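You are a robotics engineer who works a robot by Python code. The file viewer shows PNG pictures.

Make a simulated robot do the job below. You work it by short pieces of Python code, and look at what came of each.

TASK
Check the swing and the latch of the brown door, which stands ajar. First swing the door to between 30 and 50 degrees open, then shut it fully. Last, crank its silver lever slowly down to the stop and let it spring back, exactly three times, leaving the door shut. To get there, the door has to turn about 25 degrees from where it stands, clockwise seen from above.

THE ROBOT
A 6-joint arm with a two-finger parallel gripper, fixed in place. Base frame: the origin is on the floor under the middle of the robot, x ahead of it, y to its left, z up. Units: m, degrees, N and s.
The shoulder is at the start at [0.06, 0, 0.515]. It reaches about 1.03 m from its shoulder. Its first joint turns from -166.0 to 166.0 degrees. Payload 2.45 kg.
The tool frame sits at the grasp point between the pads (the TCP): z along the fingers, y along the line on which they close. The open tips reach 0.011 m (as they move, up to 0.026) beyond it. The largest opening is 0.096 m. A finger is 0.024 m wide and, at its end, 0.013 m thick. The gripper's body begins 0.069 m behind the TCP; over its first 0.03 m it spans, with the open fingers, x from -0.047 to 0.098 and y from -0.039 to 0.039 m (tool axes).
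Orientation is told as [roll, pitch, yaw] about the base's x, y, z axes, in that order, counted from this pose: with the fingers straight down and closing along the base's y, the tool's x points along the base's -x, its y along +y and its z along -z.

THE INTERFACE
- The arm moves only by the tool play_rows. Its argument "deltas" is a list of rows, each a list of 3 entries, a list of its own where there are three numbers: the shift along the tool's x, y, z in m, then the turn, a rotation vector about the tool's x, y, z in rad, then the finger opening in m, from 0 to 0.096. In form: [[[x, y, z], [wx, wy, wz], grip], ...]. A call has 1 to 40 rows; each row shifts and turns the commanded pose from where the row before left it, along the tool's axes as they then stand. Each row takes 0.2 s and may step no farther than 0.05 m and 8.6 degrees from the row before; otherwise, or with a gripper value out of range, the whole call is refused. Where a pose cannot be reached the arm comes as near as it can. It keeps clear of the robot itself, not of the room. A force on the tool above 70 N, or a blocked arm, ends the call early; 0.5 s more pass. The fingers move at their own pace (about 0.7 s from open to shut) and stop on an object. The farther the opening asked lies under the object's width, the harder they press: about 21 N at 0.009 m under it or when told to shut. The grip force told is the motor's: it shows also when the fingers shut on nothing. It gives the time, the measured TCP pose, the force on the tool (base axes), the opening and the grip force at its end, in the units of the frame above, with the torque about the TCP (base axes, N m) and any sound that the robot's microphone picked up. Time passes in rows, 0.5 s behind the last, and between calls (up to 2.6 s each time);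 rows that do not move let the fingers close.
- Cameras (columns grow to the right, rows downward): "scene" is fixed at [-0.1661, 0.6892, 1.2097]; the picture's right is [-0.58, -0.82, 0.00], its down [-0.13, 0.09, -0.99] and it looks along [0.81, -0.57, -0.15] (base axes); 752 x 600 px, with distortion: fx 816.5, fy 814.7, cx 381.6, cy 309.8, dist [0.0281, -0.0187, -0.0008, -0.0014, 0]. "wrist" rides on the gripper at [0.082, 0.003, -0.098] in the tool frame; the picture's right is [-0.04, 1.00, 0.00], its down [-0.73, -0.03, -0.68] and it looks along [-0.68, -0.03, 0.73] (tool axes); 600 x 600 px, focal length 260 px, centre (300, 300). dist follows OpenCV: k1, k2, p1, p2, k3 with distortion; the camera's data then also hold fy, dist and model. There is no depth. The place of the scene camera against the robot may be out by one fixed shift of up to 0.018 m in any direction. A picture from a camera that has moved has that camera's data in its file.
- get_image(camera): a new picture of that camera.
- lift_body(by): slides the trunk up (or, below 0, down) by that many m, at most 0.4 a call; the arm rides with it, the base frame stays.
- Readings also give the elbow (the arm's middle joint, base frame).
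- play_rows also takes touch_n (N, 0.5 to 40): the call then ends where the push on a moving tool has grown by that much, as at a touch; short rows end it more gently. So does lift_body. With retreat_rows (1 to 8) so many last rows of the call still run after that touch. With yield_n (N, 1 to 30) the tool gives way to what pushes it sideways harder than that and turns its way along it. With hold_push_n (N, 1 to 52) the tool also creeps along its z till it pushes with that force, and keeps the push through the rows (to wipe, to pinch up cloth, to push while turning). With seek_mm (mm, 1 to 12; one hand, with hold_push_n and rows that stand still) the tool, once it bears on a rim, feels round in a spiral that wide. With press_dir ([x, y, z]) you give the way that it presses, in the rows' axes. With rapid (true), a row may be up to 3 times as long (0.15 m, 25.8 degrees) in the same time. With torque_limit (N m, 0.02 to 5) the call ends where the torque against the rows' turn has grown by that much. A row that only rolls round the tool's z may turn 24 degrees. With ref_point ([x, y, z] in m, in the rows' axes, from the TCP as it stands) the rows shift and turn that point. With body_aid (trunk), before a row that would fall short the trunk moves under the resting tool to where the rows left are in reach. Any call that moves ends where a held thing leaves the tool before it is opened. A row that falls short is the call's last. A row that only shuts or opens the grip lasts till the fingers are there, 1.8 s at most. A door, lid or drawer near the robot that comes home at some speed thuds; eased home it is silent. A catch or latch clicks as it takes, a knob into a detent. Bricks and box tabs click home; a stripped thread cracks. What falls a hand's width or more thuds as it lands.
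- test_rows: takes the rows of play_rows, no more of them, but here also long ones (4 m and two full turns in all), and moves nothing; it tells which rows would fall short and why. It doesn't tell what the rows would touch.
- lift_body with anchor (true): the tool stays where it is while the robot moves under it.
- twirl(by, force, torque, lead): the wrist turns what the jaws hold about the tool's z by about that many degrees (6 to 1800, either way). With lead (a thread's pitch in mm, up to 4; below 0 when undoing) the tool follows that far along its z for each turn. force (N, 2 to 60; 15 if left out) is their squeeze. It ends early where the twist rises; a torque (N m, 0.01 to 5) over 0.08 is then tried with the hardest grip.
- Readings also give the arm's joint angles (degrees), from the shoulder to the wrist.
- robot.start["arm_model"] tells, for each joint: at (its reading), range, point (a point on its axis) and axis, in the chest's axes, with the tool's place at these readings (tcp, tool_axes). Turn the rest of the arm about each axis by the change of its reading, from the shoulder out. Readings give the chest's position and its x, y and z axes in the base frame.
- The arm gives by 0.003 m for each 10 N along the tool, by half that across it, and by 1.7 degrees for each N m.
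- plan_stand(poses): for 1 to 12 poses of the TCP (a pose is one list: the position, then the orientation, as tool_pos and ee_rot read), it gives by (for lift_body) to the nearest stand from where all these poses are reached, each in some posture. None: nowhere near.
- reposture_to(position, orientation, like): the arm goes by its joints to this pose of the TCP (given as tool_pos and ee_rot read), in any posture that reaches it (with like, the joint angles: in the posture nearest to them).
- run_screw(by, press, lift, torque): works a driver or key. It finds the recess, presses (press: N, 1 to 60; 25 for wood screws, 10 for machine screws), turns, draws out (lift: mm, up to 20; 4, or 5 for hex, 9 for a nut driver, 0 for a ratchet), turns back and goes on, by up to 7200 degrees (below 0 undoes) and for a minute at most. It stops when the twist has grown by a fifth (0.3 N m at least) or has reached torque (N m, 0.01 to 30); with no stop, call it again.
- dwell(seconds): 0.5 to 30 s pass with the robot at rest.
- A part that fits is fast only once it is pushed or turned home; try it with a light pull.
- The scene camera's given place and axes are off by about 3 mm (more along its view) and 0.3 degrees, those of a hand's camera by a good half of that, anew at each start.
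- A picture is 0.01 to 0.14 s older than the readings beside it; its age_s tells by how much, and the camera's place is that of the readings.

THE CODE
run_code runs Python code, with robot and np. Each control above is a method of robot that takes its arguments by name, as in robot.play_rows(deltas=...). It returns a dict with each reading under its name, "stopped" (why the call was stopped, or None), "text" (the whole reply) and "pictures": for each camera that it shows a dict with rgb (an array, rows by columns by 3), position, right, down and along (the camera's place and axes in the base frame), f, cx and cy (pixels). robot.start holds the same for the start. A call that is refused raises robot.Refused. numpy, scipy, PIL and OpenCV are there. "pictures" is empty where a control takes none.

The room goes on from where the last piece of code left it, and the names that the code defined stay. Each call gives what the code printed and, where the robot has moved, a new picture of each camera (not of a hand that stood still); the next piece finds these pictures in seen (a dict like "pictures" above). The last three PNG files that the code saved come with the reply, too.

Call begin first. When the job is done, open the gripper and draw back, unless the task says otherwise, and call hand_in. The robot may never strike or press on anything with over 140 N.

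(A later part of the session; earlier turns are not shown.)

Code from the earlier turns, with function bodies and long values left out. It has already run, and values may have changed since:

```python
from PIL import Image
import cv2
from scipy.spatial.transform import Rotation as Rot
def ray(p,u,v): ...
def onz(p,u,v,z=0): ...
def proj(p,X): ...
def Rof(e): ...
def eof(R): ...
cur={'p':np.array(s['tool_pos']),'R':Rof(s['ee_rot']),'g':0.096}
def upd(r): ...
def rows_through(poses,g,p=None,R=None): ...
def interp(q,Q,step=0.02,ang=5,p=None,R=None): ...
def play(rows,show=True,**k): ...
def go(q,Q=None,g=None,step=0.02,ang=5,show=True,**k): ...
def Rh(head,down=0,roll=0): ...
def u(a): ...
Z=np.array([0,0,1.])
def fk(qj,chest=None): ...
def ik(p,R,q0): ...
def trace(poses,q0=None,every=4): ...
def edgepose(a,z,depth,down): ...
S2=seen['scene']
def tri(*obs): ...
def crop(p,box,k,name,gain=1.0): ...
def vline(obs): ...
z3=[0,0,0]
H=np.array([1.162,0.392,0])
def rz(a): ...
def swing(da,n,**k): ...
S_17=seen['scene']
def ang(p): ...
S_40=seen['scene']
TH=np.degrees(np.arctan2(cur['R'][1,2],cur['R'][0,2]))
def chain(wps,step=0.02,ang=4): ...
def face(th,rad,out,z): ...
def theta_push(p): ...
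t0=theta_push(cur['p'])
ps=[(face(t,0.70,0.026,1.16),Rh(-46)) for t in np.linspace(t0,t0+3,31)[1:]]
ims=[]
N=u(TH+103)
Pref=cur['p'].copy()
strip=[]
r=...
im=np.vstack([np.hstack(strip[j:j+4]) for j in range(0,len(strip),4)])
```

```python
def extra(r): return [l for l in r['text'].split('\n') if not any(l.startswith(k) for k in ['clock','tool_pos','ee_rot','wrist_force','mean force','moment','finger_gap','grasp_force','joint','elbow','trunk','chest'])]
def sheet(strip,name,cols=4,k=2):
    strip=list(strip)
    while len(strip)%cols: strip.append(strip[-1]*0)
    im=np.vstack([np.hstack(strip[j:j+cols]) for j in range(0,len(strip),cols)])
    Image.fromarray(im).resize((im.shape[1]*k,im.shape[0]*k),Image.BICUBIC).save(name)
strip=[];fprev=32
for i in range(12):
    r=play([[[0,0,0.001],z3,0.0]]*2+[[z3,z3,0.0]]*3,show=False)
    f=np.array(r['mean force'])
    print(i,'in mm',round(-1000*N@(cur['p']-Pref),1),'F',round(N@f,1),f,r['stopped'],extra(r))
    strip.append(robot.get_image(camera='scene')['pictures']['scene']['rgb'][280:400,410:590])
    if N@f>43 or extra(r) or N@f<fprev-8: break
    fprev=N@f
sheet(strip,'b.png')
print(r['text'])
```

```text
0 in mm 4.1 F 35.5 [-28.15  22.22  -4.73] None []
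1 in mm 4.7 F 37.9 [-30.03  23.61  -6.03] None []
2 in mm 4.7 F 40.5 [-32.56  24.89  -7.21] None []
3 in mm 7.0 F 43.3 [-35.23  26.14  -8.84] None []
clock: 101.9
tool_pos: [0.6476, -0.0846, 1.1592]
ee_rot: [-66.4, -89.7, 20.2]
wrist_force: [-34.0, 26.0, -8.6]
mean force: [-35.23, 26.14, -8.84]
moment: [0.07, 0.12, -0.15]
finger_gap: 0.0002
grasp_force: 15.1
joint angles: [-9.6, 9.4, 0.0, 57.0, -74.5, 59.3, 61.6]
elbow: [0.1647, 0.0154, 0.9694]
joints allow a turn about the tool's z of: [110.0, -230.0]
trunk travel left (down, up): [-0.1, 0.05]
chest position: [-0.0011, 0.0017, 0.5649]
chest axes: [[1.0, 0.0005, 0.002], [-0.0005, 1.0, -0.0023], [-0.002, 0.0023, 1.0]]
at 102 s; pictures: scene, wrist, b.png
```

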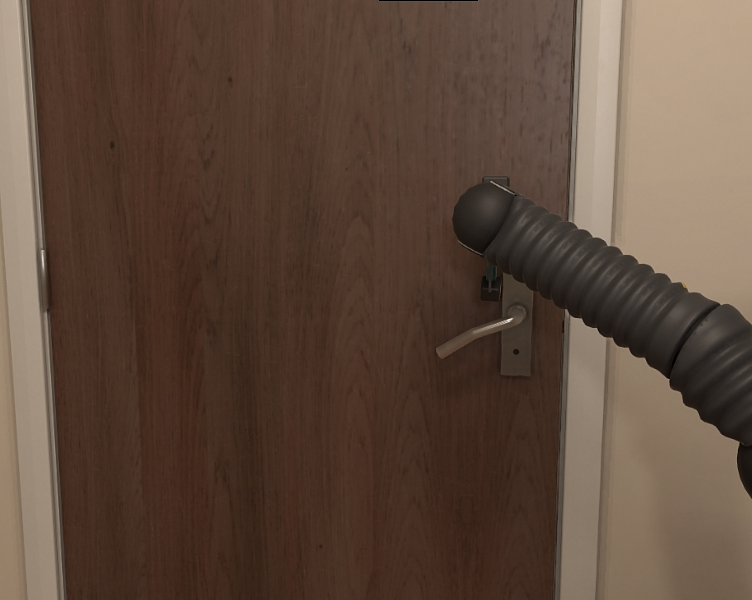

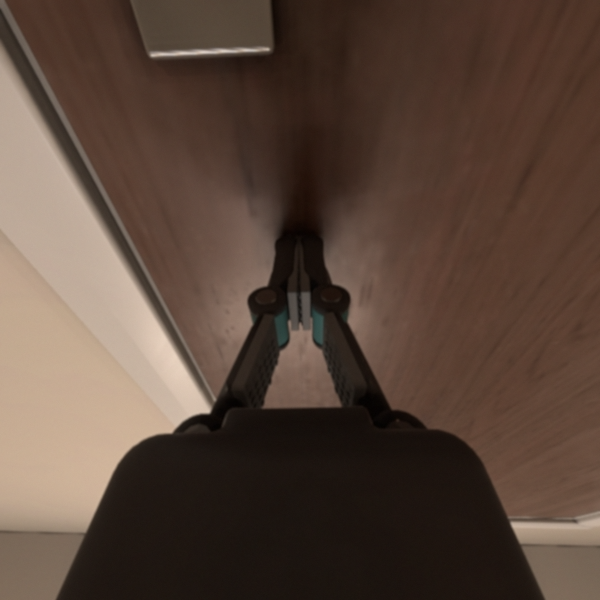

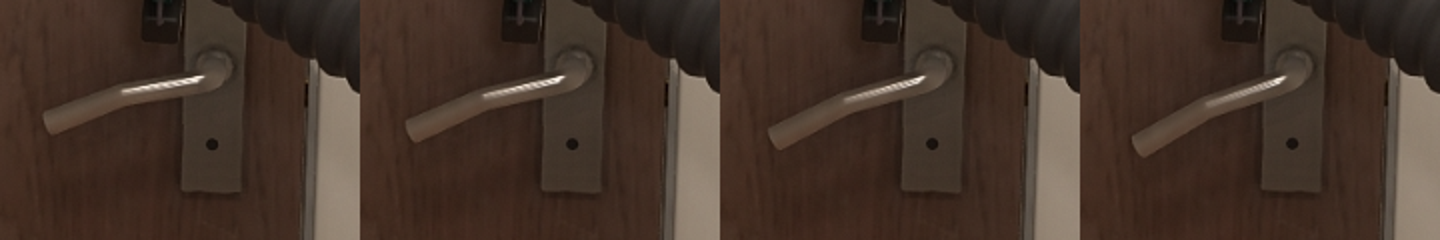

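```python
strip=[];fprev=43
for i in range(12):
    r=play([[[0,0,0.00075],z3,0.0]]*2+[[z3,z3,0.0]]*3,show=False)
    f=np.array(r['mean force'])
    print(i,'in mm',round(-1000*N@(cur['p']-Pref),1),'F',round(N@f,1),f,r['stopped'],extra(r))
    strip.append(robot.get_image(camera='scene')['pictures']['scene']['rgb'][280:400,410:590])
    if N@f>53 or extra(r) or N@f<fprev-8: break
    fprev=N@f
sheet(strip,'b.png')
print(r['text'])
```

```text
0 in mm 16.3 F 24.4 [-18.27  16.34  -0.6 ] None ['heard: click, thud']
clock: 103.0
tool_pos: [0.6543, -0.0911, 1.1599]
ee_rot: [-85.6, -89.5, 39.7]
wrist_force: [-18.3, 15.7, -0.7]
mean force: [-18.27, 16.34, -0.6]
moment: [0.05, 0.09, 0.11]
finger_gap: 0.0002
grasp_force: 14.8
joint angles: [-8.7, 10.0, 0.0, 56.2, -73.9, 58.1, 61.2]
elbow: [0.1712, 0.0155, 0.9692]
joints allow a turn about the tool's z of: [110.0, -230.0]
trunk travel left (down, up): [-0.1, 0.05]
chest position: [-0.0005, 0.0013, 0.565]
chest axes: [[1.0, -0.0004, 0.0011], [0.0004, 1.0, -0.0014], [-0.0011, 0.0014, 1.0]]
heard: click, thud
at 103 s; pictures: scene, wrist, b.png
```

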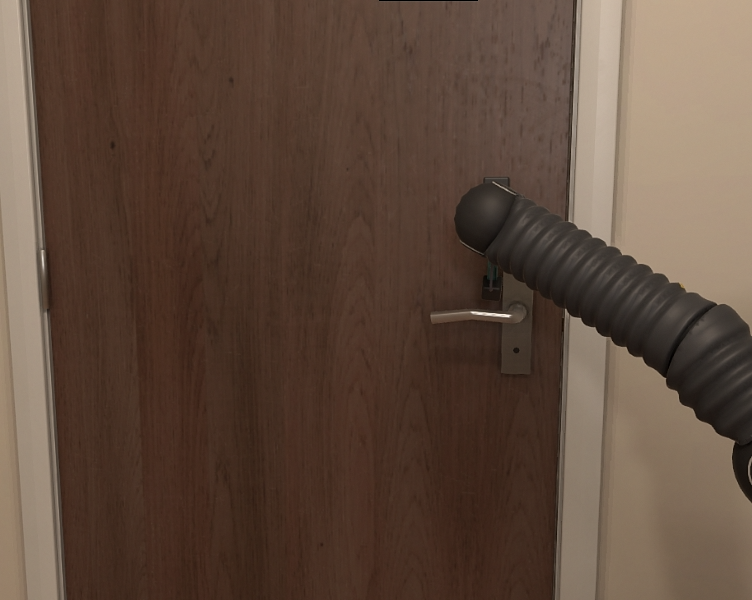

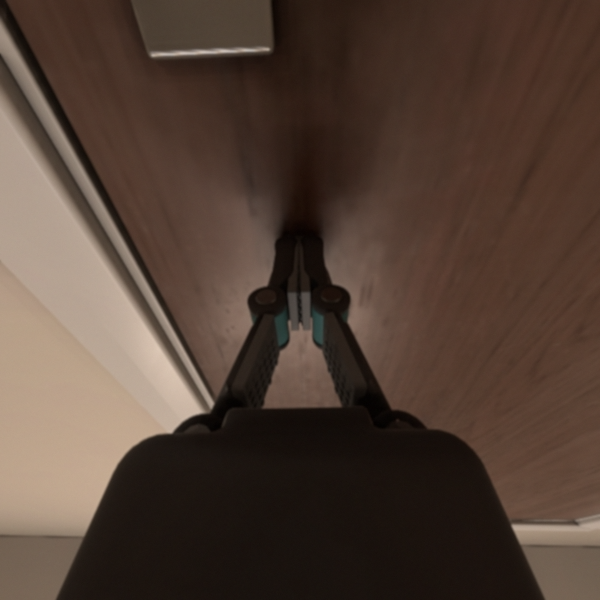

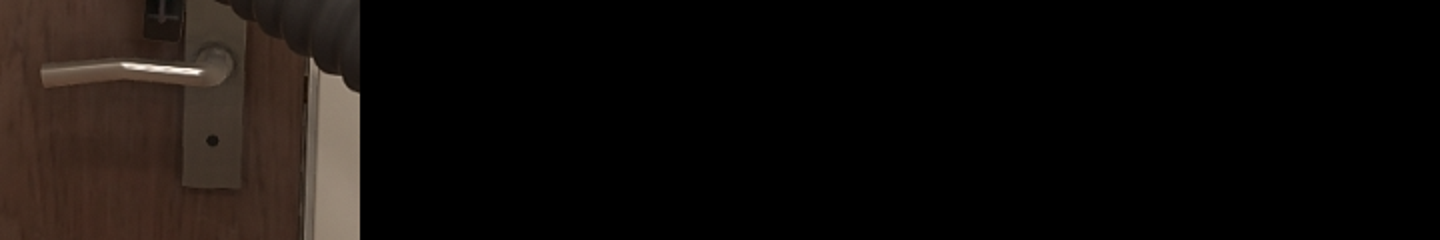

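```python
P_shut=cur['p'].copy();S_shutpush=seen['scene']
THC=theta_push(P_shut);print('shut heading',THC)
r=play([[[0,0,-0.004],z3,0.0]]*4+[[[0,0,-0.015],z3,0.0]]*6+[[z3,z3,0.0]]*2)
S_shut=robot.get_image(camera='scene')['pictures']['scene']
r=go(face(THC,0.66,0.15,1.03),Rh(THC-90,10),step=0.015,ang=3)
Wa=robot.get_image(camera='wrist')['pictures']['wrist']
r=go(face(THC,0.66,0.15,1.08),Rh(THC-90,35),step=0.015,ang=3,show=False)
Wb=robot.get_image(camera='wrist')['pictures']['wrist']
print(r['text'])
crop(Wa,(0,0,600,450),2,'a.png',1.3)
crop(Wb,(0,0,600,450),2,'b.png',1.3)
```

```text
shut heading 45.04949211555499
clock: 105.5
tool_pos: [0.5896, -0.0188, 1.1572]
ee_rot: [-91.7, -89.6, 45.8]
wrist_force: [0.0, 0.0, 0.7]
mean force: [-0.34, 0.27, 0.08]
moment: [0.01, 0.03, 0.0]
finger_gap: 0.0002
grasp_force: 17.3
joint angles: [-20.4, 2.5, 0.0, 65.7, -80.8, 68.2, 66.0]
elbow: [0.1152, 0.0186, 0.9794]
joints allow a turn about the tool's z of: [100.0, -230.0]
trunk travel left (down, up): [-0.1, 0.05]
chest position: [-0.0007, -0.0002, 0.5643]
chest axes: [[1.0, 0.0001, -0.0001], [-0.0001, 1.0, -0.0001], [0.0001, 0.0001, 1.0]]
clock: 107.8
tool_pos: [0.594, 0.0231, 1.0312]
ee_rot: [0.0, -80.2, -45.0]
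wrist_force: [0.5, -0.1, 0.1]
moment: [-0.02, 0.02, 0.01]
finger_gap: 0.0002
grasp_force: 16.4
joint angles: [-25.0, 0.5, 0.0, 82.2, -77.1, 71.9, 78.9]
elbow: [0.0987, 0.0154, 0.9795]
joints allow a turn about the tool's z of: [90.0, -250.0]
trunk travel left (down, up): [-0.1, 0.05]
chest position: [-0.0007, -0.0002, 0.5643]
chest axes: [[1.0, 0.0, 0.0], [0.0, 1.0, -0.0001], [0.0, 0.0001, 1.0]]
clock: 110.0
tool_pos: [0.5948, 0.0258, 1.0801]
ee_rot: [0.3, -54.9, -45.1]
wrist_force: [-0.5, -0.6, -0.3]
moment: [-0.01, -0.01, 0.0]
finger_gap: 0.0002
grasp_force: 17.5
joint angles: [-20.6, 13.8, 0.0, 42.1, -48.1, 92.2, 49.1]
elbow: [0.1883, 0.0487, 0.9583]
joints allow a turn about the tool's z of: [120.0, -220.0]
trunk travel left (down, up): [-0.1, 0.05]
chest position: [-0.0007, -0.0002, 0.5643]
chest axes: [[1.0, 0.0, 0.0], [0.0, 1.0, -0.0002], [0.0, 0.0002, 1.0]]
at 110 s; pictures: scene, wrist, a.png, b.png
```

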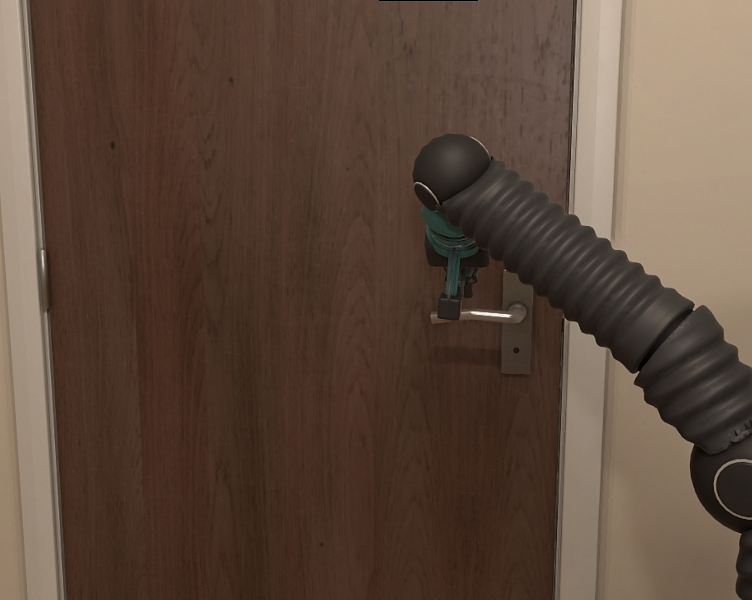

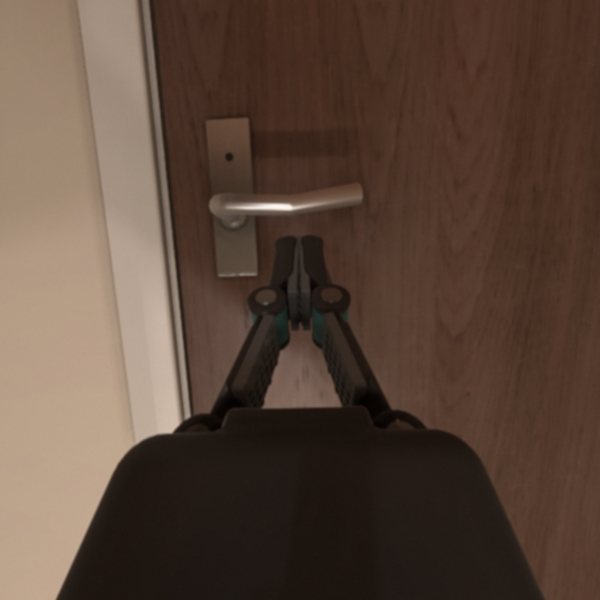

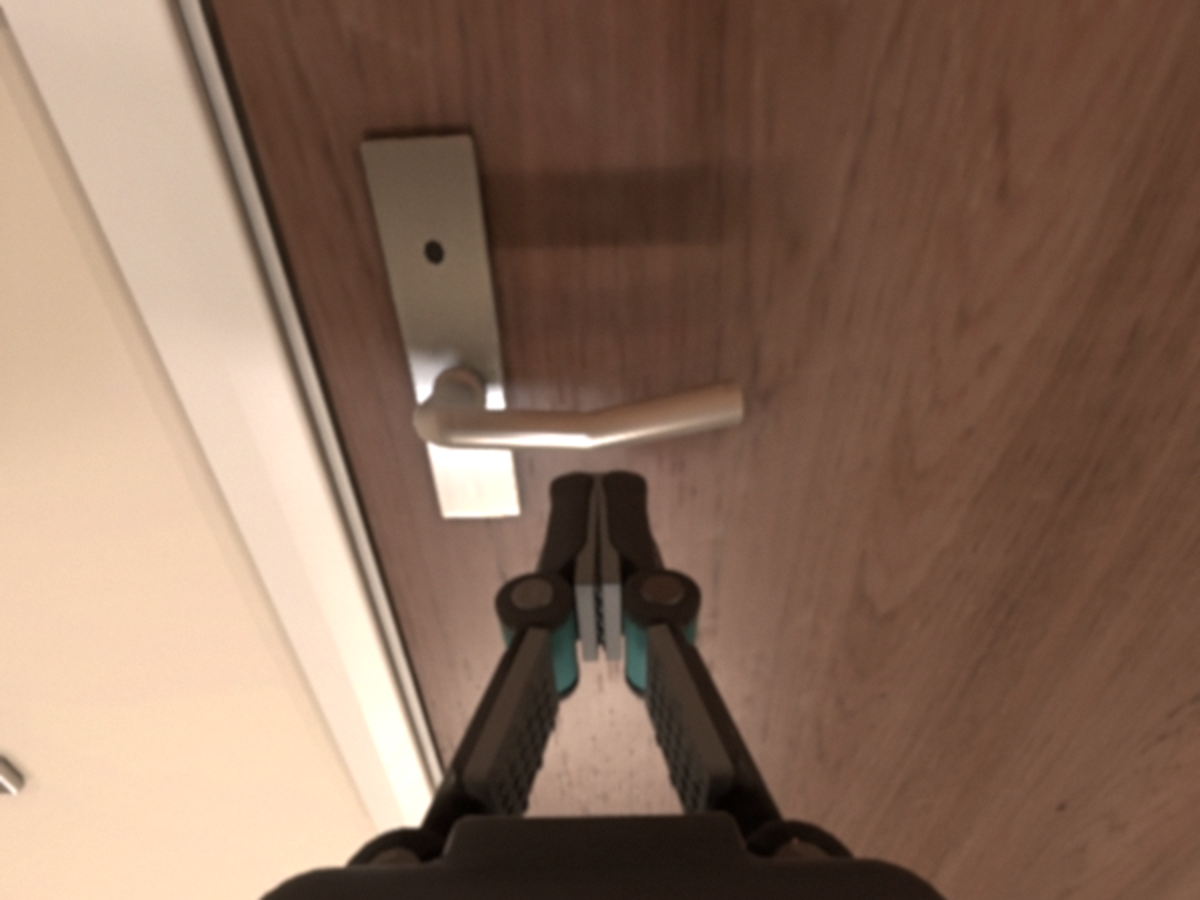

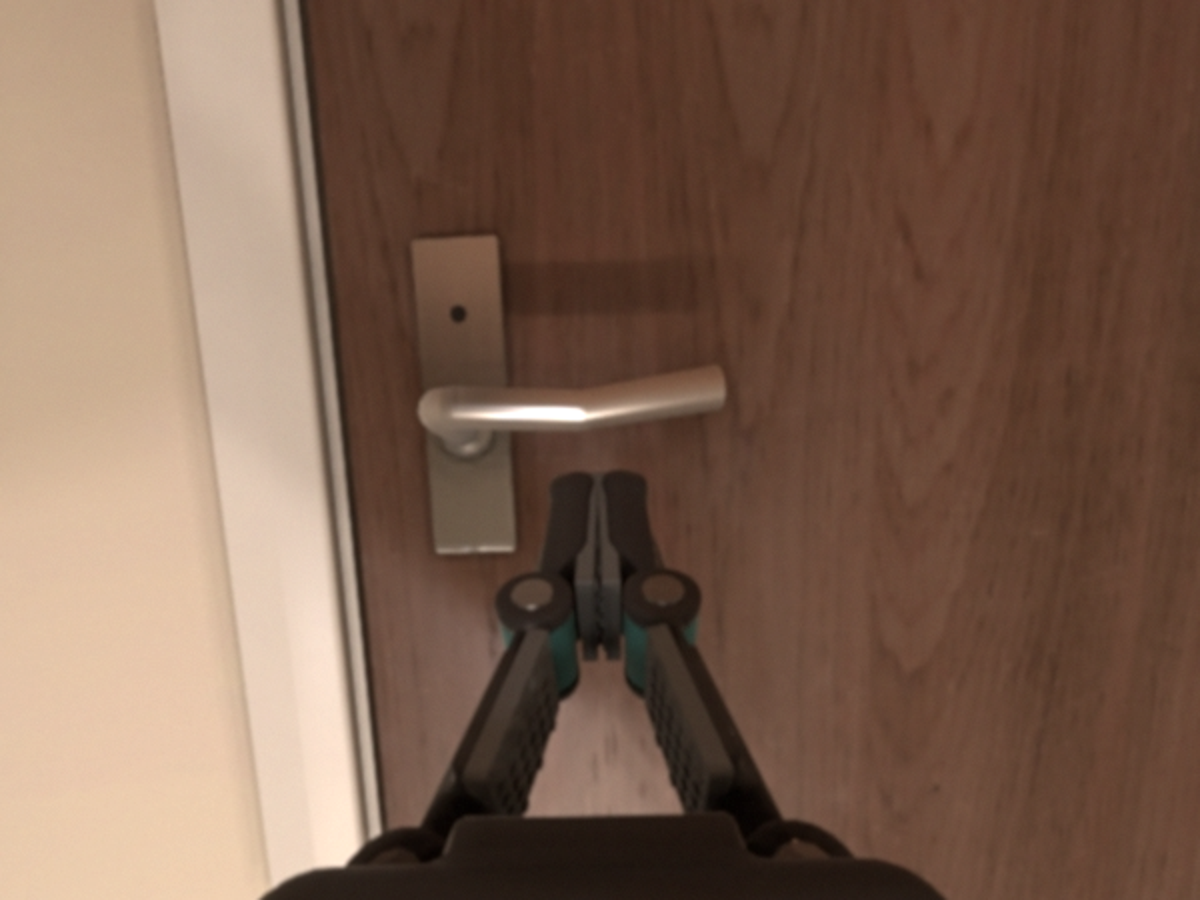

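```python
D=u(THC);N=u(THC+90)
def loc(X): X=X-H;return np.array([-X@D,X@N+0.008,X[2]])
pts=dict(key=((434,252),(458,314)),elbow=((436,421),(441,410)),bend=((588,430),(582,410)),tip=((742,402),(724,386)),ptl=((442,518),(436,553)),ptr=((520,515),(515,551)),pbl=((362,143),(412,240)),pbr=((471,135),(497,236)),rose=((459,392),(466,434)))
L={}
for k,(a,b) in pts.items():
    X,e=tri((Wa,a[0]/2,a[1]/2),(Wb,b[0]/2,b[1]/2));L[k]=X
    print(k,X,loc(X),e,'scene px',proj(S_shut,X))
crop(S_shut,(410,260,590,390),6,'a.png',1.4)
print(loc(P_shut))
```

```text
key [ 0.6488 -0.1284  0.9616] [0.7308 0.0035 0.9616] [0.0003, 0.0003] scene px [522.2162 358.7885]
elbow [ 0.6174 -0.0942  1.0177] [0.7289 0.0499 1.0177] [0.0001, 0.0001] scene px [521.7339 325.5148]
bend [ 0.655  -0.047   1.0216] [0.6688 0.0567 1.0216] [0.0001, 0.0001] scene px [477.0407 322.2381]
tip [ 0.6979 -0.0074  1.014 ] [0.6105 0.0543 1.014 ] [0.0001, 0.0001] scene px [434.4642 326.1518]
ptl [ 0.6348 -0.144   1.0795] [0.7518 0.0024 1.0795] [0.0001, 0.0001] scene px [539.7574 276.7406]
ptr [ 0.6655 -0.1157  1.08  ] [0.7101 0.0007 1.08  ] [0.0, 0.0] scene px [509.5024 275.6992]
pbl [ 0.6347 -0.1424  0.9268] [0.7508 0.0036 0.9268] [0.0005, 0.0005] scene px [535.7798 383.198 ]
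pbr [ 0.665  -0.1144  0.9259] [0.7095 0.0019 0.9259] [0.0002, 0.0002] scene px [506.4997 382.2665]
rose [ 0.6534 -0.1363  1.0177] [ 0.7332 -0.0053  1.0177] [0.0004, 0.0004] scene px [524.9941 318.9879]
[0.7006 0.026  1.1599]
at 110 s; pictures: a.png
```

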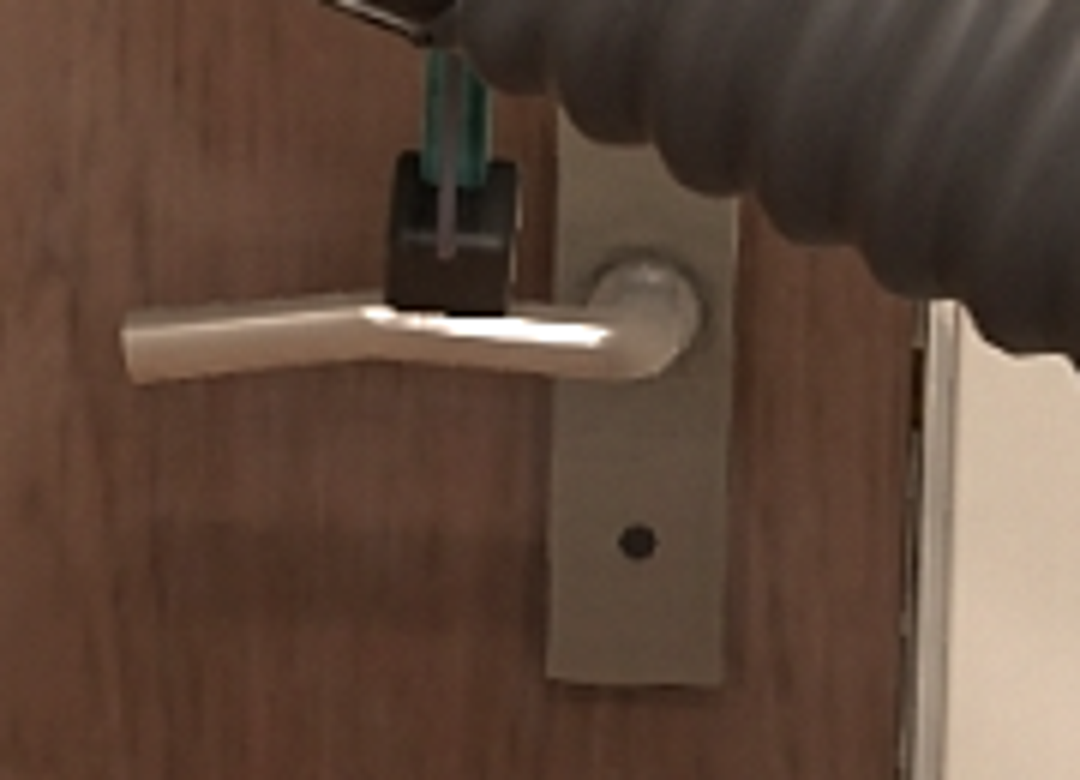

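```python
C=face(THC,0.7305,0,1.0177)
def rn(a): return Rot.from_rotvec(N*np.radians(a)).as_matrix()
Rb=rn(7)@Rh(THC-90,0)
pb=C+0.086*D+0.060*N+0.0008*Z+rn(7)@(0.021*Z)
def lp(phi,inw=0): return (C+rn(phi)@(pb-C)-inw*N, rn(phi)@Rb)
pre=lp(-10)
ps=chain([(pre[0]+0.05*N+0.01*Z,pre[1]),pre],0.012,3)
arc=[lp(a) for a in range(-10,61,5)]
trace(ps+arc,every=5)
t=robot.test_rows(deltas=rows_through(ps+arc,0))['text'];print(len(ps),t)
if t.startswith('every'):
    r=play(rows_through(ps+[pre]*3,0.0))
    print(loc(cur['p']),loc(pre[0]))
```

```text
0 [-21.  12.   0.  46. -51.  89.  52.] 0.0 elb [0.18 0.05 0.96] wr [0.46 0.16 1.2 ]
5 [-22.   7.   0.  64. -65.  75.  65.] 0.0 elb [0.14 0.03 0.97] wr [0.46 0.16 1.14]
10 [-22.   4.   0.  76. -83.  67.  82.] 0.0 elb [0.13 0.03 0.98] wr [0.47 0.16 1.08]
15 [-17.   7.   0.  77. -87.  62.  86.] 0.0 elb [0.14 0.03 0.97] wr [0.5  0.13 1.06]
20 [-16.   8.   0.  80. -88.  61.  75.] 0.0 elb [0.15 0.03 0.97] wr [0.52 0.13 1.03]
25 [-16.   7.   0.  87. -92.  61.  57.] 0.0 elb [0.14 0.02 0.97] wr [0.51 0.13 0.99]
30 [-15.   4.   0.  94. -95.  60.  38.] 0.0 elb [0.13 0.02 0.98] wr [0.5  0.12 0.96]
31 [-14.   4.   0.  96. -96.  60.  34.] 0.0 elb [0.12 0.02 0.98] wr [0.5  0.11 0.95]
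17 every row is in reach
clock: 114.1
tool_pos: [0.6675, -0.0301, 1.0535]
ee_rot: [84.4, -86.9, -129.7]
wrist_force: [-0.5, -0.4, -1.1]
mean force: [0.07, -0.15, -0.34]
moment: [0.0, 0.02, 0.0]
finger_gap: 0.0002
grasp_force: 16.5
joint angles: [-15.7, 7.2, 0.0, 76.5, -86.1, 61.1, 85.7]
elbow: [0.1481, 0.0267, 0.971]
joints allow a turn about the tool's z of: [80.0, -250.0]
trunk travel left (down, up): [-0.1, 0.05]
chest position: [-0.0007, -0.0002, 0.5643]
chest axes: [[1.0, 0.0, -0.0001], [0.0, 1.0, -0.0001], [0.0001, 0.0001, 1.0]]
[0.6481 0.0598 1.0535] [0.647  0.06   1.0544]
at 114 s; pictures: scene, wrist
```

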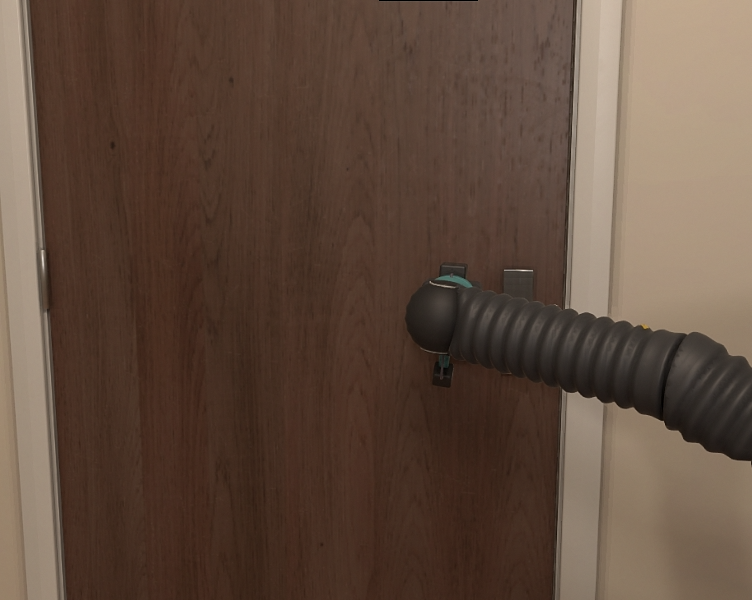

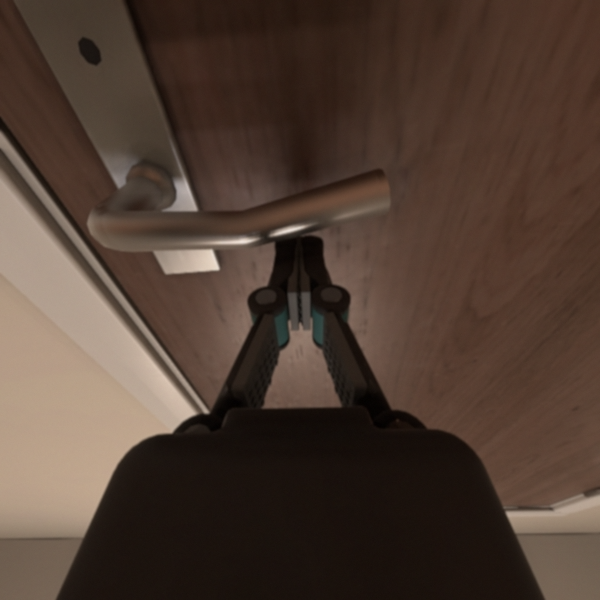

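```python
st={'phi':-10.,'inw':0.}
def arc_to(phi,dinw=0.,per=1.0,still=3,**k):
    n=max(1,int(np.ceil(abs(phi-st['phi'])/per-1e-9)))
    p0,Q0=lp(st['phi'],st['inw'])
    ps=[lp(st['phi']+(phi-st['phi'])*i/n,st['inw']+dinw*i/n) for i in range(1,n+1)]
    ps+=[ps[-1]]*still
    r=play(rows_through(ps,0.0,p0,Q0),show=False,**k)
    st['phi']=phi;st['inw']+=dinw
    return r
def meas(r):
    v=cur['p']-C;v0=pb-C
    a=np.degrees(np.arctan2(-v@Z,v@D)-np.arctan2(-v0@Z,v0@D))
    f=np.array(r.get('mean force',r['wrist_force']))
    Ft=f@(rn(a+7)@Z)
    print('cmd %.1f meas %.1f  F_press %.1f F_along %.1f F_out %.1f out %.4f t %.1f'%(st['phi'],a,Ft,f@(rn(a+7)@D),f@N,loc(cur['p'])[1],r['clock']),r['stopped'],extra(r))
    return a,Ft
def wsnap(): return robot.get_image(camera='wrist')['pictures']['wrist']
snaps1=[]
for phi in [-3,2,5,10,15,20,25]:
    r=arc_to(phi,0.0002);a,F=meas(r);snaps1.append(wsnap())
    if F>20 or r['stopped']: break
sheet([w['rgb'][0:400,0:450] for w in snaps1],'a.png',4,1)
```

```text
cmd -3.0 meas -3.9  F_press 0.2 F_along 0.4 F_out -0.2 out 0.0589 t 116.2 None []
cmd 2.0 meas 1.2  F_press 2.2 F_along 0.5 F_out -0.5 out 0.0602 t 117.9 None []
cmd 5.0 meas 4.7  F_press 1.8 F_along 0.2 F_out -0.2 out 0.0590 t 119.2 None []
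cmd 10.0 meas 10.1  F_press 2.2 F_along -1.3 F_out -0.3 out 0.0599 t 120.9 None []
cmd 15.0 meas 15.5  F_press 3.1 F_along 1.6 F_out -0.2 out 0.0600 t 122.6 None []
cmd 20.0 meas 19.1  F_press 2.9 F_along -0.7 F_out -0.4 out 0.0588 t 124.3 None []
cmd 25.0 meas 24.6  F_press 3.7 F_along -0.7 F_out -0.2 out 0.0583 t 126.0 None []
at 126 s; pictures: scene, wrist, a.png
```

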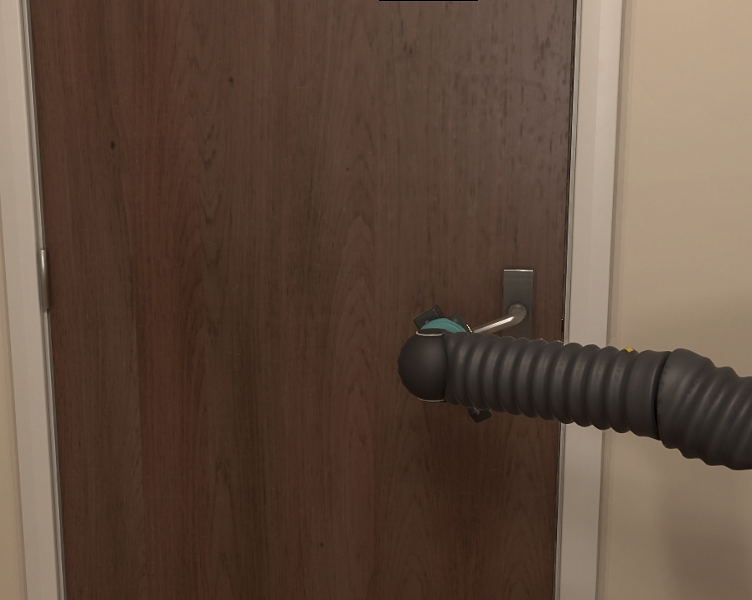

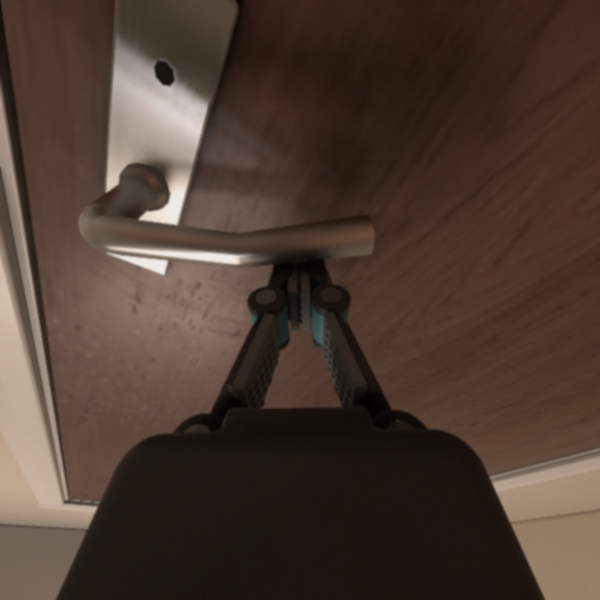

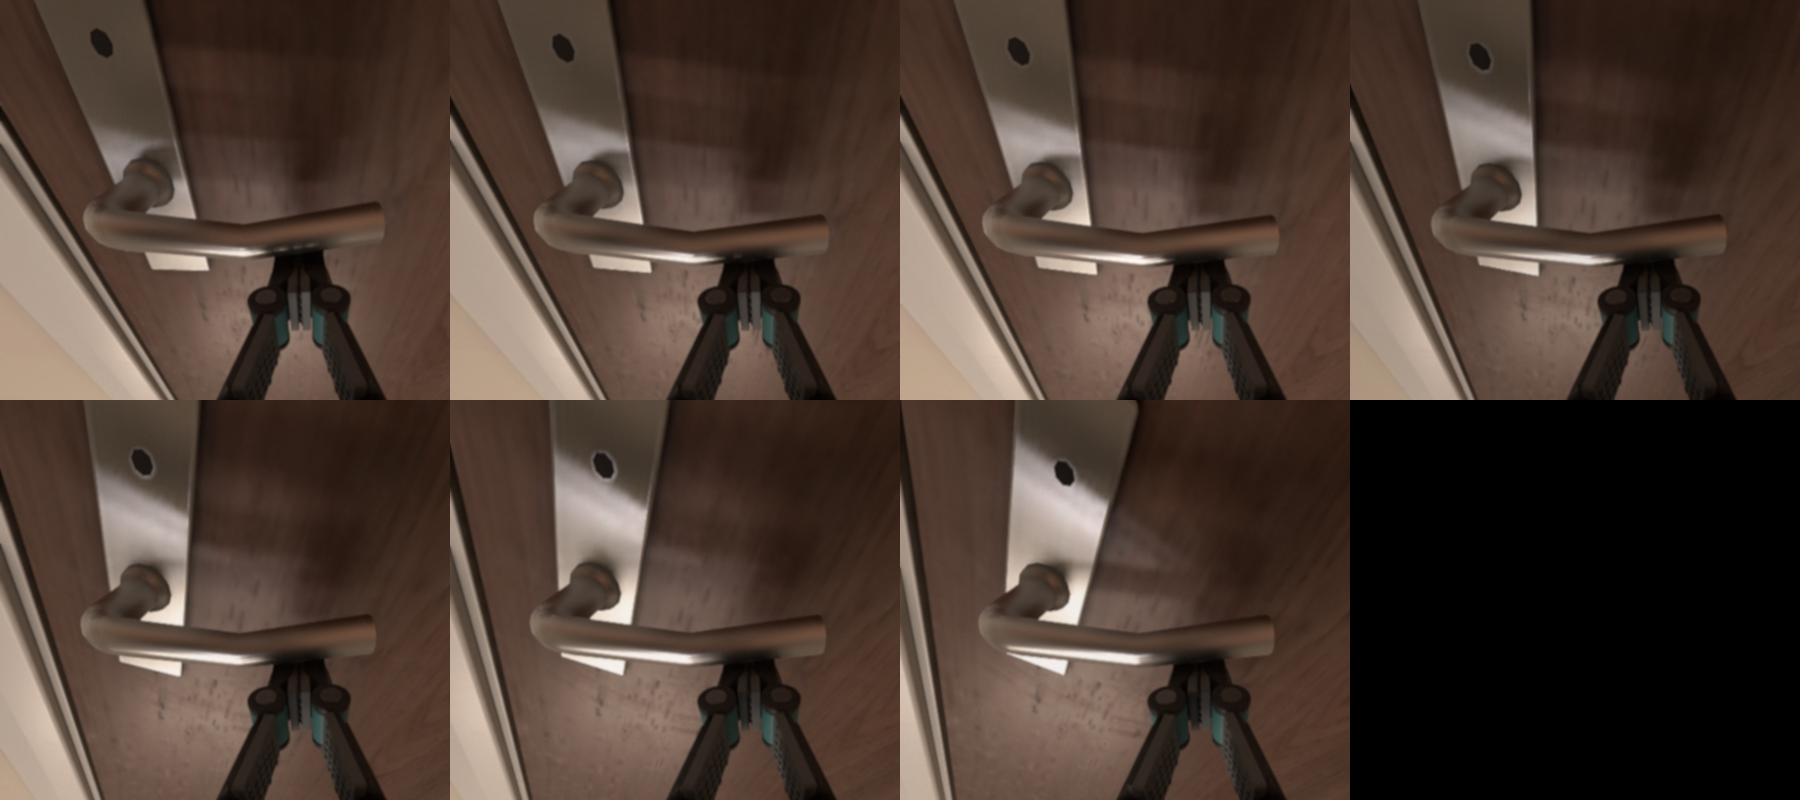

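```python
for phi in np.arange(27,66,2):
    r=arc_to(phi,0.0001,still=3);a,F=meas(r)
    if F>11 or r['stopped']: break
```

```text
cmd 27.0 meas 26.3  F_press 3.1 F_along -0.2 F_out 0.1 out 0.0589 t 127.1 None []
cmd 29.0 meas 28.4  F_press 3.6 F_along -0.5 F_out -0.1 out 0.0594 t 128.2 None []
cmd 31.0 meas 30.9  F_press 4.0 F_along -0.5 F_out -0.3 out 0.0593 t 129.3 None []
cmd 33.0 meas 32.5  F_press 3.8 F_along -0.5 F_out -0.3 out 0.0586 t 130.4 None []
cmd 35.0 meas 34.2  F_press 4.3 F_along -0.9 F_out 0.1 out 0.0596 t 131.5 None []
cmd 37.0 meas 36.0  F_press 4.0 F_along -0.7 F_out -0.4 out 0.0600 t 132.6 None []
cmd 39.0 meas 38.3  F_press 4.0 F_along -1.3 F_out 0.4 out 0.0585 t 133.7 None []
cmd 41.0 meas 39.3  F_press 11.3 F_along -2.1 F_out -0.9 out 0.0602 t 134.8 None []
at 135 s; pictures: scene, wrist
```

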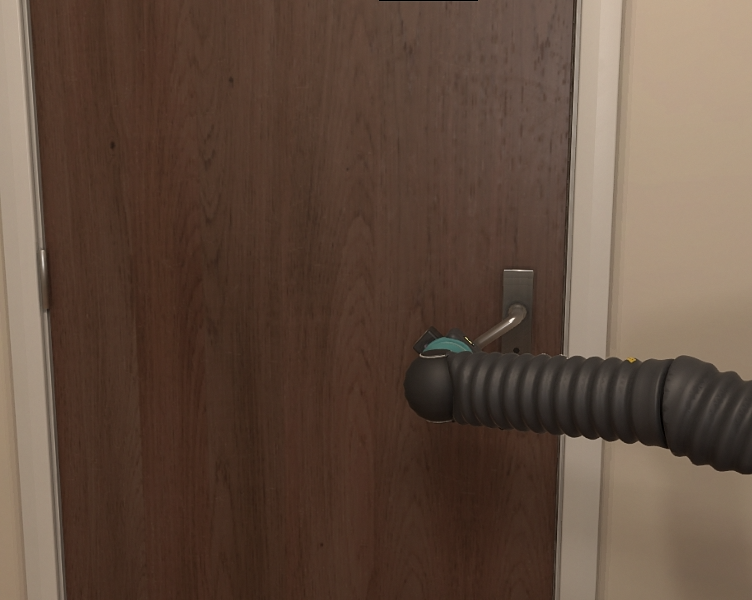

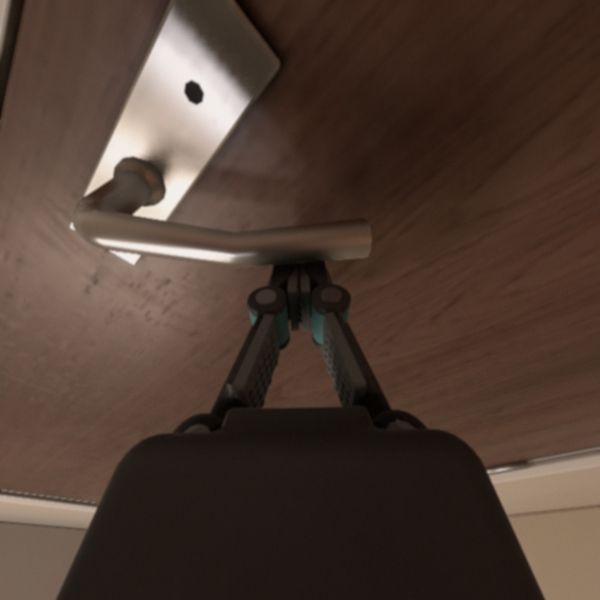

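```python
r=arc_to(42.2,0.0,still=3);a,F=meas(r)
if a<40.2 and F>13:
    r=arc_to(-12,0.001,per=5.5,still=6);meas(r)
    Wup1=wsnap()
    for n_,w in [('after',Wup1)]:
        print(n_,'key px expected',proj(w,L['key']),'tip',proj(w,L['tip']),'plate corner',proj(w,L['ptr']))
```

```text
cmd 42.2 meas 39.4  F_press 17.6 F_along -1.1 F_out -1.4 out 0.0604 t 135.9 None []
cmd -12.0 meas -10.9  F_press -0.0 F_along -0.0 F_out 0.2 out 0.0564 t 139.2 None ['heard: thud']
after key px expected [81.6731 55.6207] tip [385.9238 187.3222] plate corner [221.2443 270.2817]
at 139 s; pictures: scene, wrist
```

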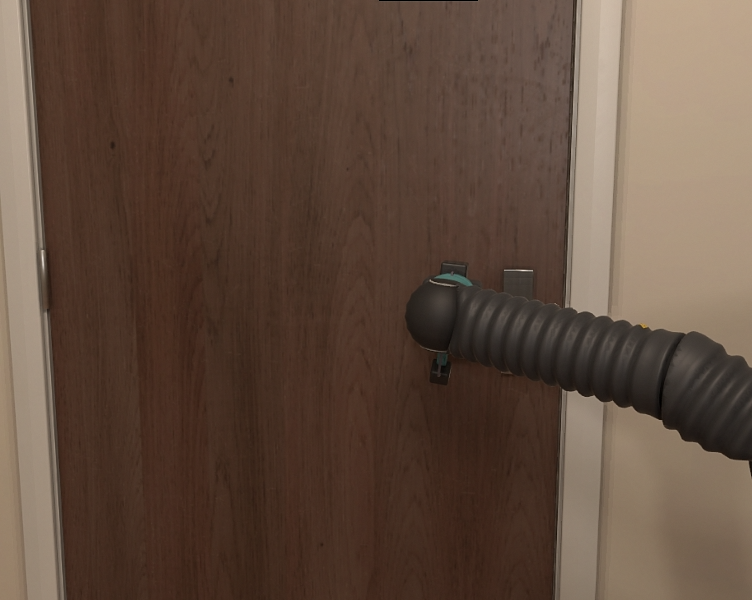

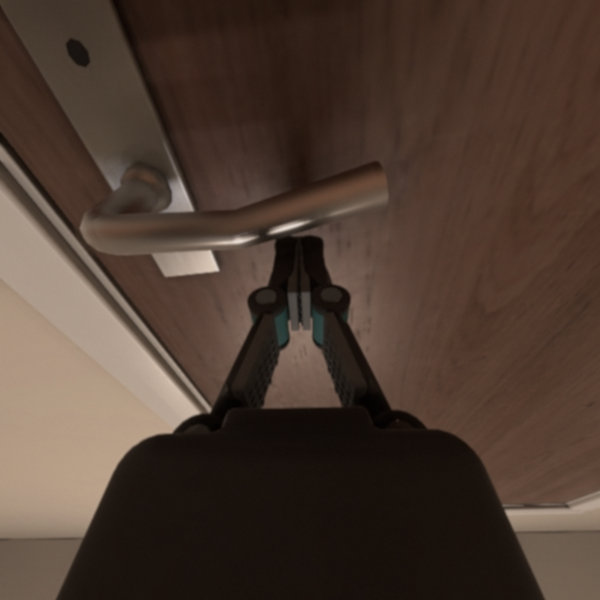

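```python
def shift(A,B,box):
    x0,y0,x1,y1=box
    a=cv2.cvtColor(A['rgb'],cv2.COLOR_RGB2GRAY).astype(np.float32)[y0:y1,x0:x1];b=cv2.cvtColor(B['rgb'],cv2.COLOR_RGB2GRAY).astype(np.float32)[y0:y1,x0:x1]
    M=np.eye(2,3,dtype=np.float32)
    cc,M=cv2.findTransformECC(a,b,M,cv2.MOTION_TRANSLATION,(3,100,1e-6),None,3)
    return np.round(M[:,2],2),round(cc,3)
def doorcheck(S):
    print('knot',shift(S_shutpush,S,(205,55,260,105)),'grain',shift(S_shutpush,S,(300,480,420,590)),'top',shift(S_shutpush,S,(380,20,540,120)),'frame',shift(S_shutpush,S,(25,230,60,330)))
doorcheck(S_shut);doorcheck(seen['scene'])
X=face(THC,0.35,0,1.55);print('px per 5 mm at free edge',proj(S_shut,face(THC-0.37,0.35,0,1.55))-proj(S_shut,X),proj(S_shut,face(THC-0.37,0.5,0,0.7))-proj(S_shut,face(THC,0.5,0,0.7)),proj(S_shut,X))
```

```text
knot (array([0.02, 0.01], dtype=float32), 0.985) grain (array([-0.08,  0.02], dtype=float32), 0.94) top (array([0.  , 0.01], dtype=float32), 0.996) frame (array([0.01, 0.  ], dtype=float32), 1.0)
knot (array([-0.02, -0.02], dtype=float32), 0.981) grain (array([-0.12,  0.05], dtype=float32), 0.902) top (array([-0.01,  0.02], dtype=float32), 0.996) frame (array([0.02, 0.01], dtype=float32), 1.0)
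px per 5 mm at free edge [-0.4956 -0.4888] [-0.3823  0.8612] [255.278  -66.4365]
at 139 s; pictures: none, as the robot has not moved
```

```python
def crank():
    r=arc_to(-5,-st['inw'],per=1.5,still=0)
    r=arc_to(42,0.002,per=1.3,still=3);a,F=meas(r)
    Wd=wsnap()
    if F<10:
        r=arc_to(43.5,0,still=3);a,F=meas(r)
    r=arc_to(-12,0.001,per=4,still=8);meas(r)
    Wu=wsnap()
    sheet([Wd['rgb'],Wu['rgb']],'a.png',2,1)
    print('tip expected at',proj(Wu,L['tip']))
    doorcheck(robot.get_image(camera='scene')['pictures']['scene'])
crank()
```

```text
cmd 42.0 meas 39.8  F_press 14.5 F_along -1.1 F_out -1.5 out 0.0582 t 148.8 None []
cmd -12.0 meas -11.4  F_press -0.1 F_along -0.2 F_out -0.4 out 0.0553 t 153.3 None ['heard: thud']
tip expected at [380.6832 184.864 ]
knot (array([-0.01,  0.02], dtype=float32), 0.981) grain (array([-0.09,  0.02], dtype=float32), 0.9) top (array([-0.02,  0.01], dtype=float32), 0.996) frame (array([0.01, 0.01], dtype=float32), 1.0)
at 153 s; pictures: scene, wrist, a.png
```

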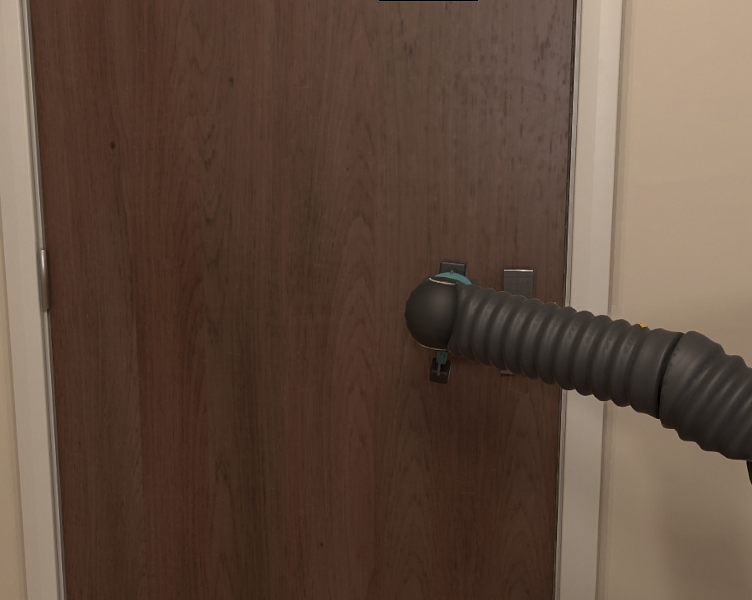

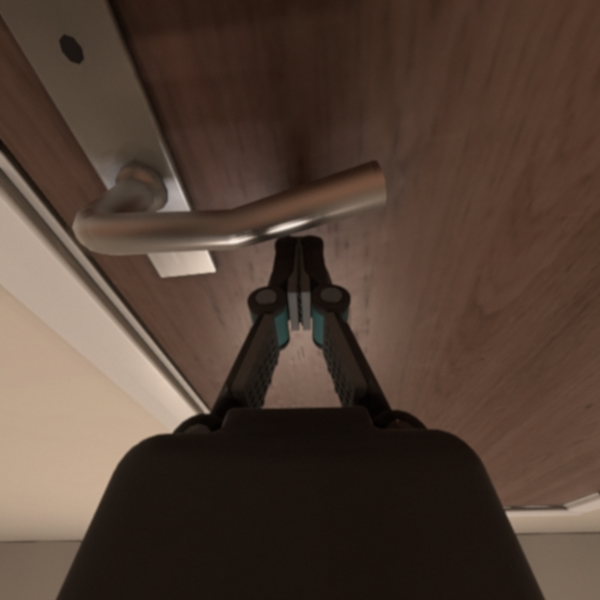

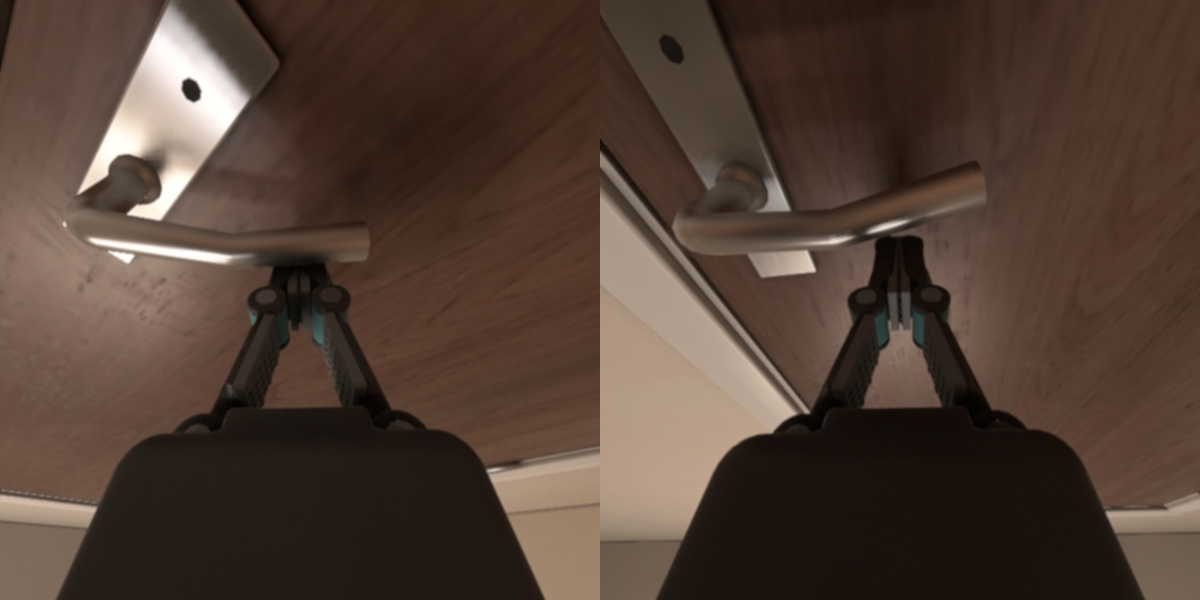

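```python
crank()
```

```text
cmd 42.0 meas 39.5  F_press 14.6 F_along -0.9 F_out -0.6 out 0.0548 t 162.7 None []
cmd -12.0 meas -11.8  F_press 0.2 F_along 0.1 F_out 0.0 out 0.0542 t 167.2 None ['heard: thud']
tip expected at [386.5447 186.2456]
knot (array([-0.  , -0.06], dtype=float32), 0.981) grain (array([-0.12,  0.01], dtype=float32), 0.903) top (array([-0.03,  0.02], dtype=float32), 0.996) frame (array([0.01, 0.  ], dtype=float32), 1.0)
at 167 s; pictures: scene, wrist, a.png
```

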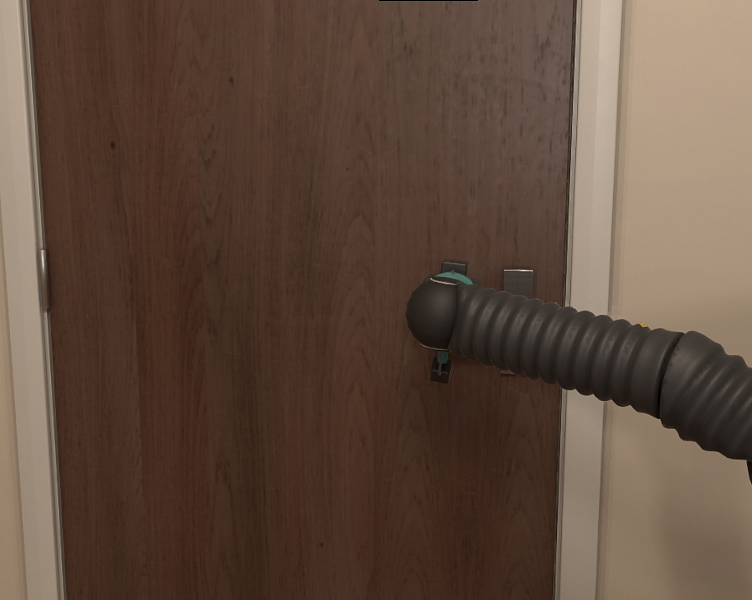

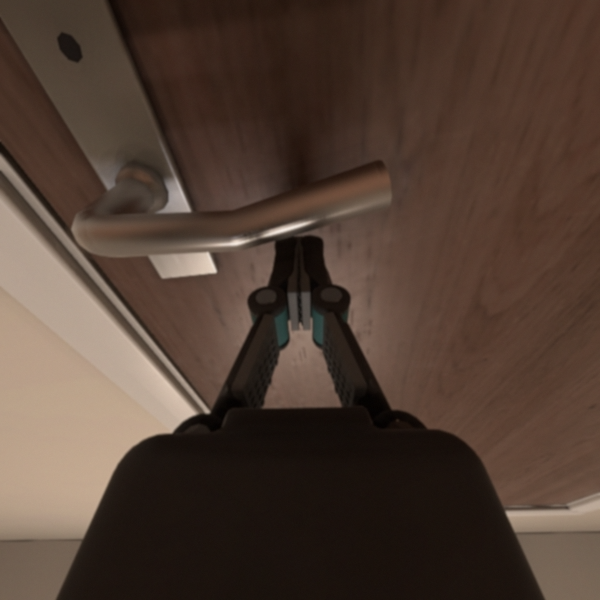

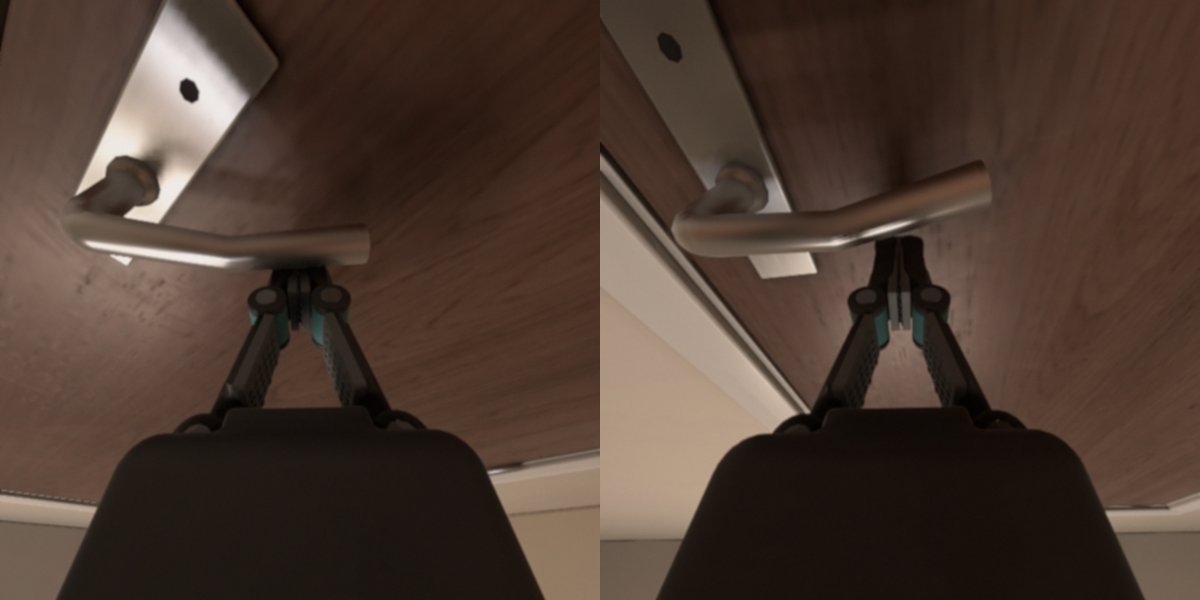

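```python
ps=chain([(cur['p']+0.07*N+0.015*Z,cur['R']),(face(THC,0.72,0.24,1.14),Rh(THC-90,20))],0.015,3)
t=robot.test_rows(deltas=rows_through(ps,0))['text'];print(len(ps),t)
if t.startswith('every'):
    r=play(rows_through(ps,0.0),show=False)
    r=play([[z3,z3,0.096]]*5,show=False);cur['g']=0.096
    r=robot.dwell(seconds=3);upd(r);print(r['text'])
    Sf=robot.get_image(camera='scene')['pictures']['scene']
    doorcheck(Sf);print('lever',shift(S_shutpush,Sf,(425,305,470,330)))
    crop(Sf,(410,260,590,390),6,'a.png',1.4)
```

```text
16 every row is in reach
clock: 175.9
tool_pos: [0.489, 0.0449, 1.1397]
ee_rot: [1.2, -70.1, -46.0]
wrist_force: [-0.5, 0.6, 0.1]
mean force: [-0.01, 0.07, -0.03]
moment: [0.01, 0.01, 0.02]
finger_gap: 0.0954
grasp_force: 0.1
joint angles: [-34.2, -0.9, 0.0, 59.7, -67.4, 91.3, 57.5]
elbow: [0.0881, 0.0208, 0.9832]
trunk travel left (down, up): [-0.1, 0.05]
chest position: [-0.0007, -0.0002, 0.5643]
chest axes: [[1.0, 0.0, 0.0], [0.0, 1.0, -0.0001], [0.0, 0.0001, 1.0]]
knot (array([-0.04, -0.02], dtype=float32), 0.976) grain (array([-0.05,  0.01], dtype=float32), 0.958) top (array([ 0.02, -2.03], dtype=float32), 0.916) frame (array([0.01, 0.01], dtype=float32), 1.0)
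lever (array([ 0.13, -0.06], dtype=float32), 0.994)
at 176 s; pictures: scene, wrist, a.png
```

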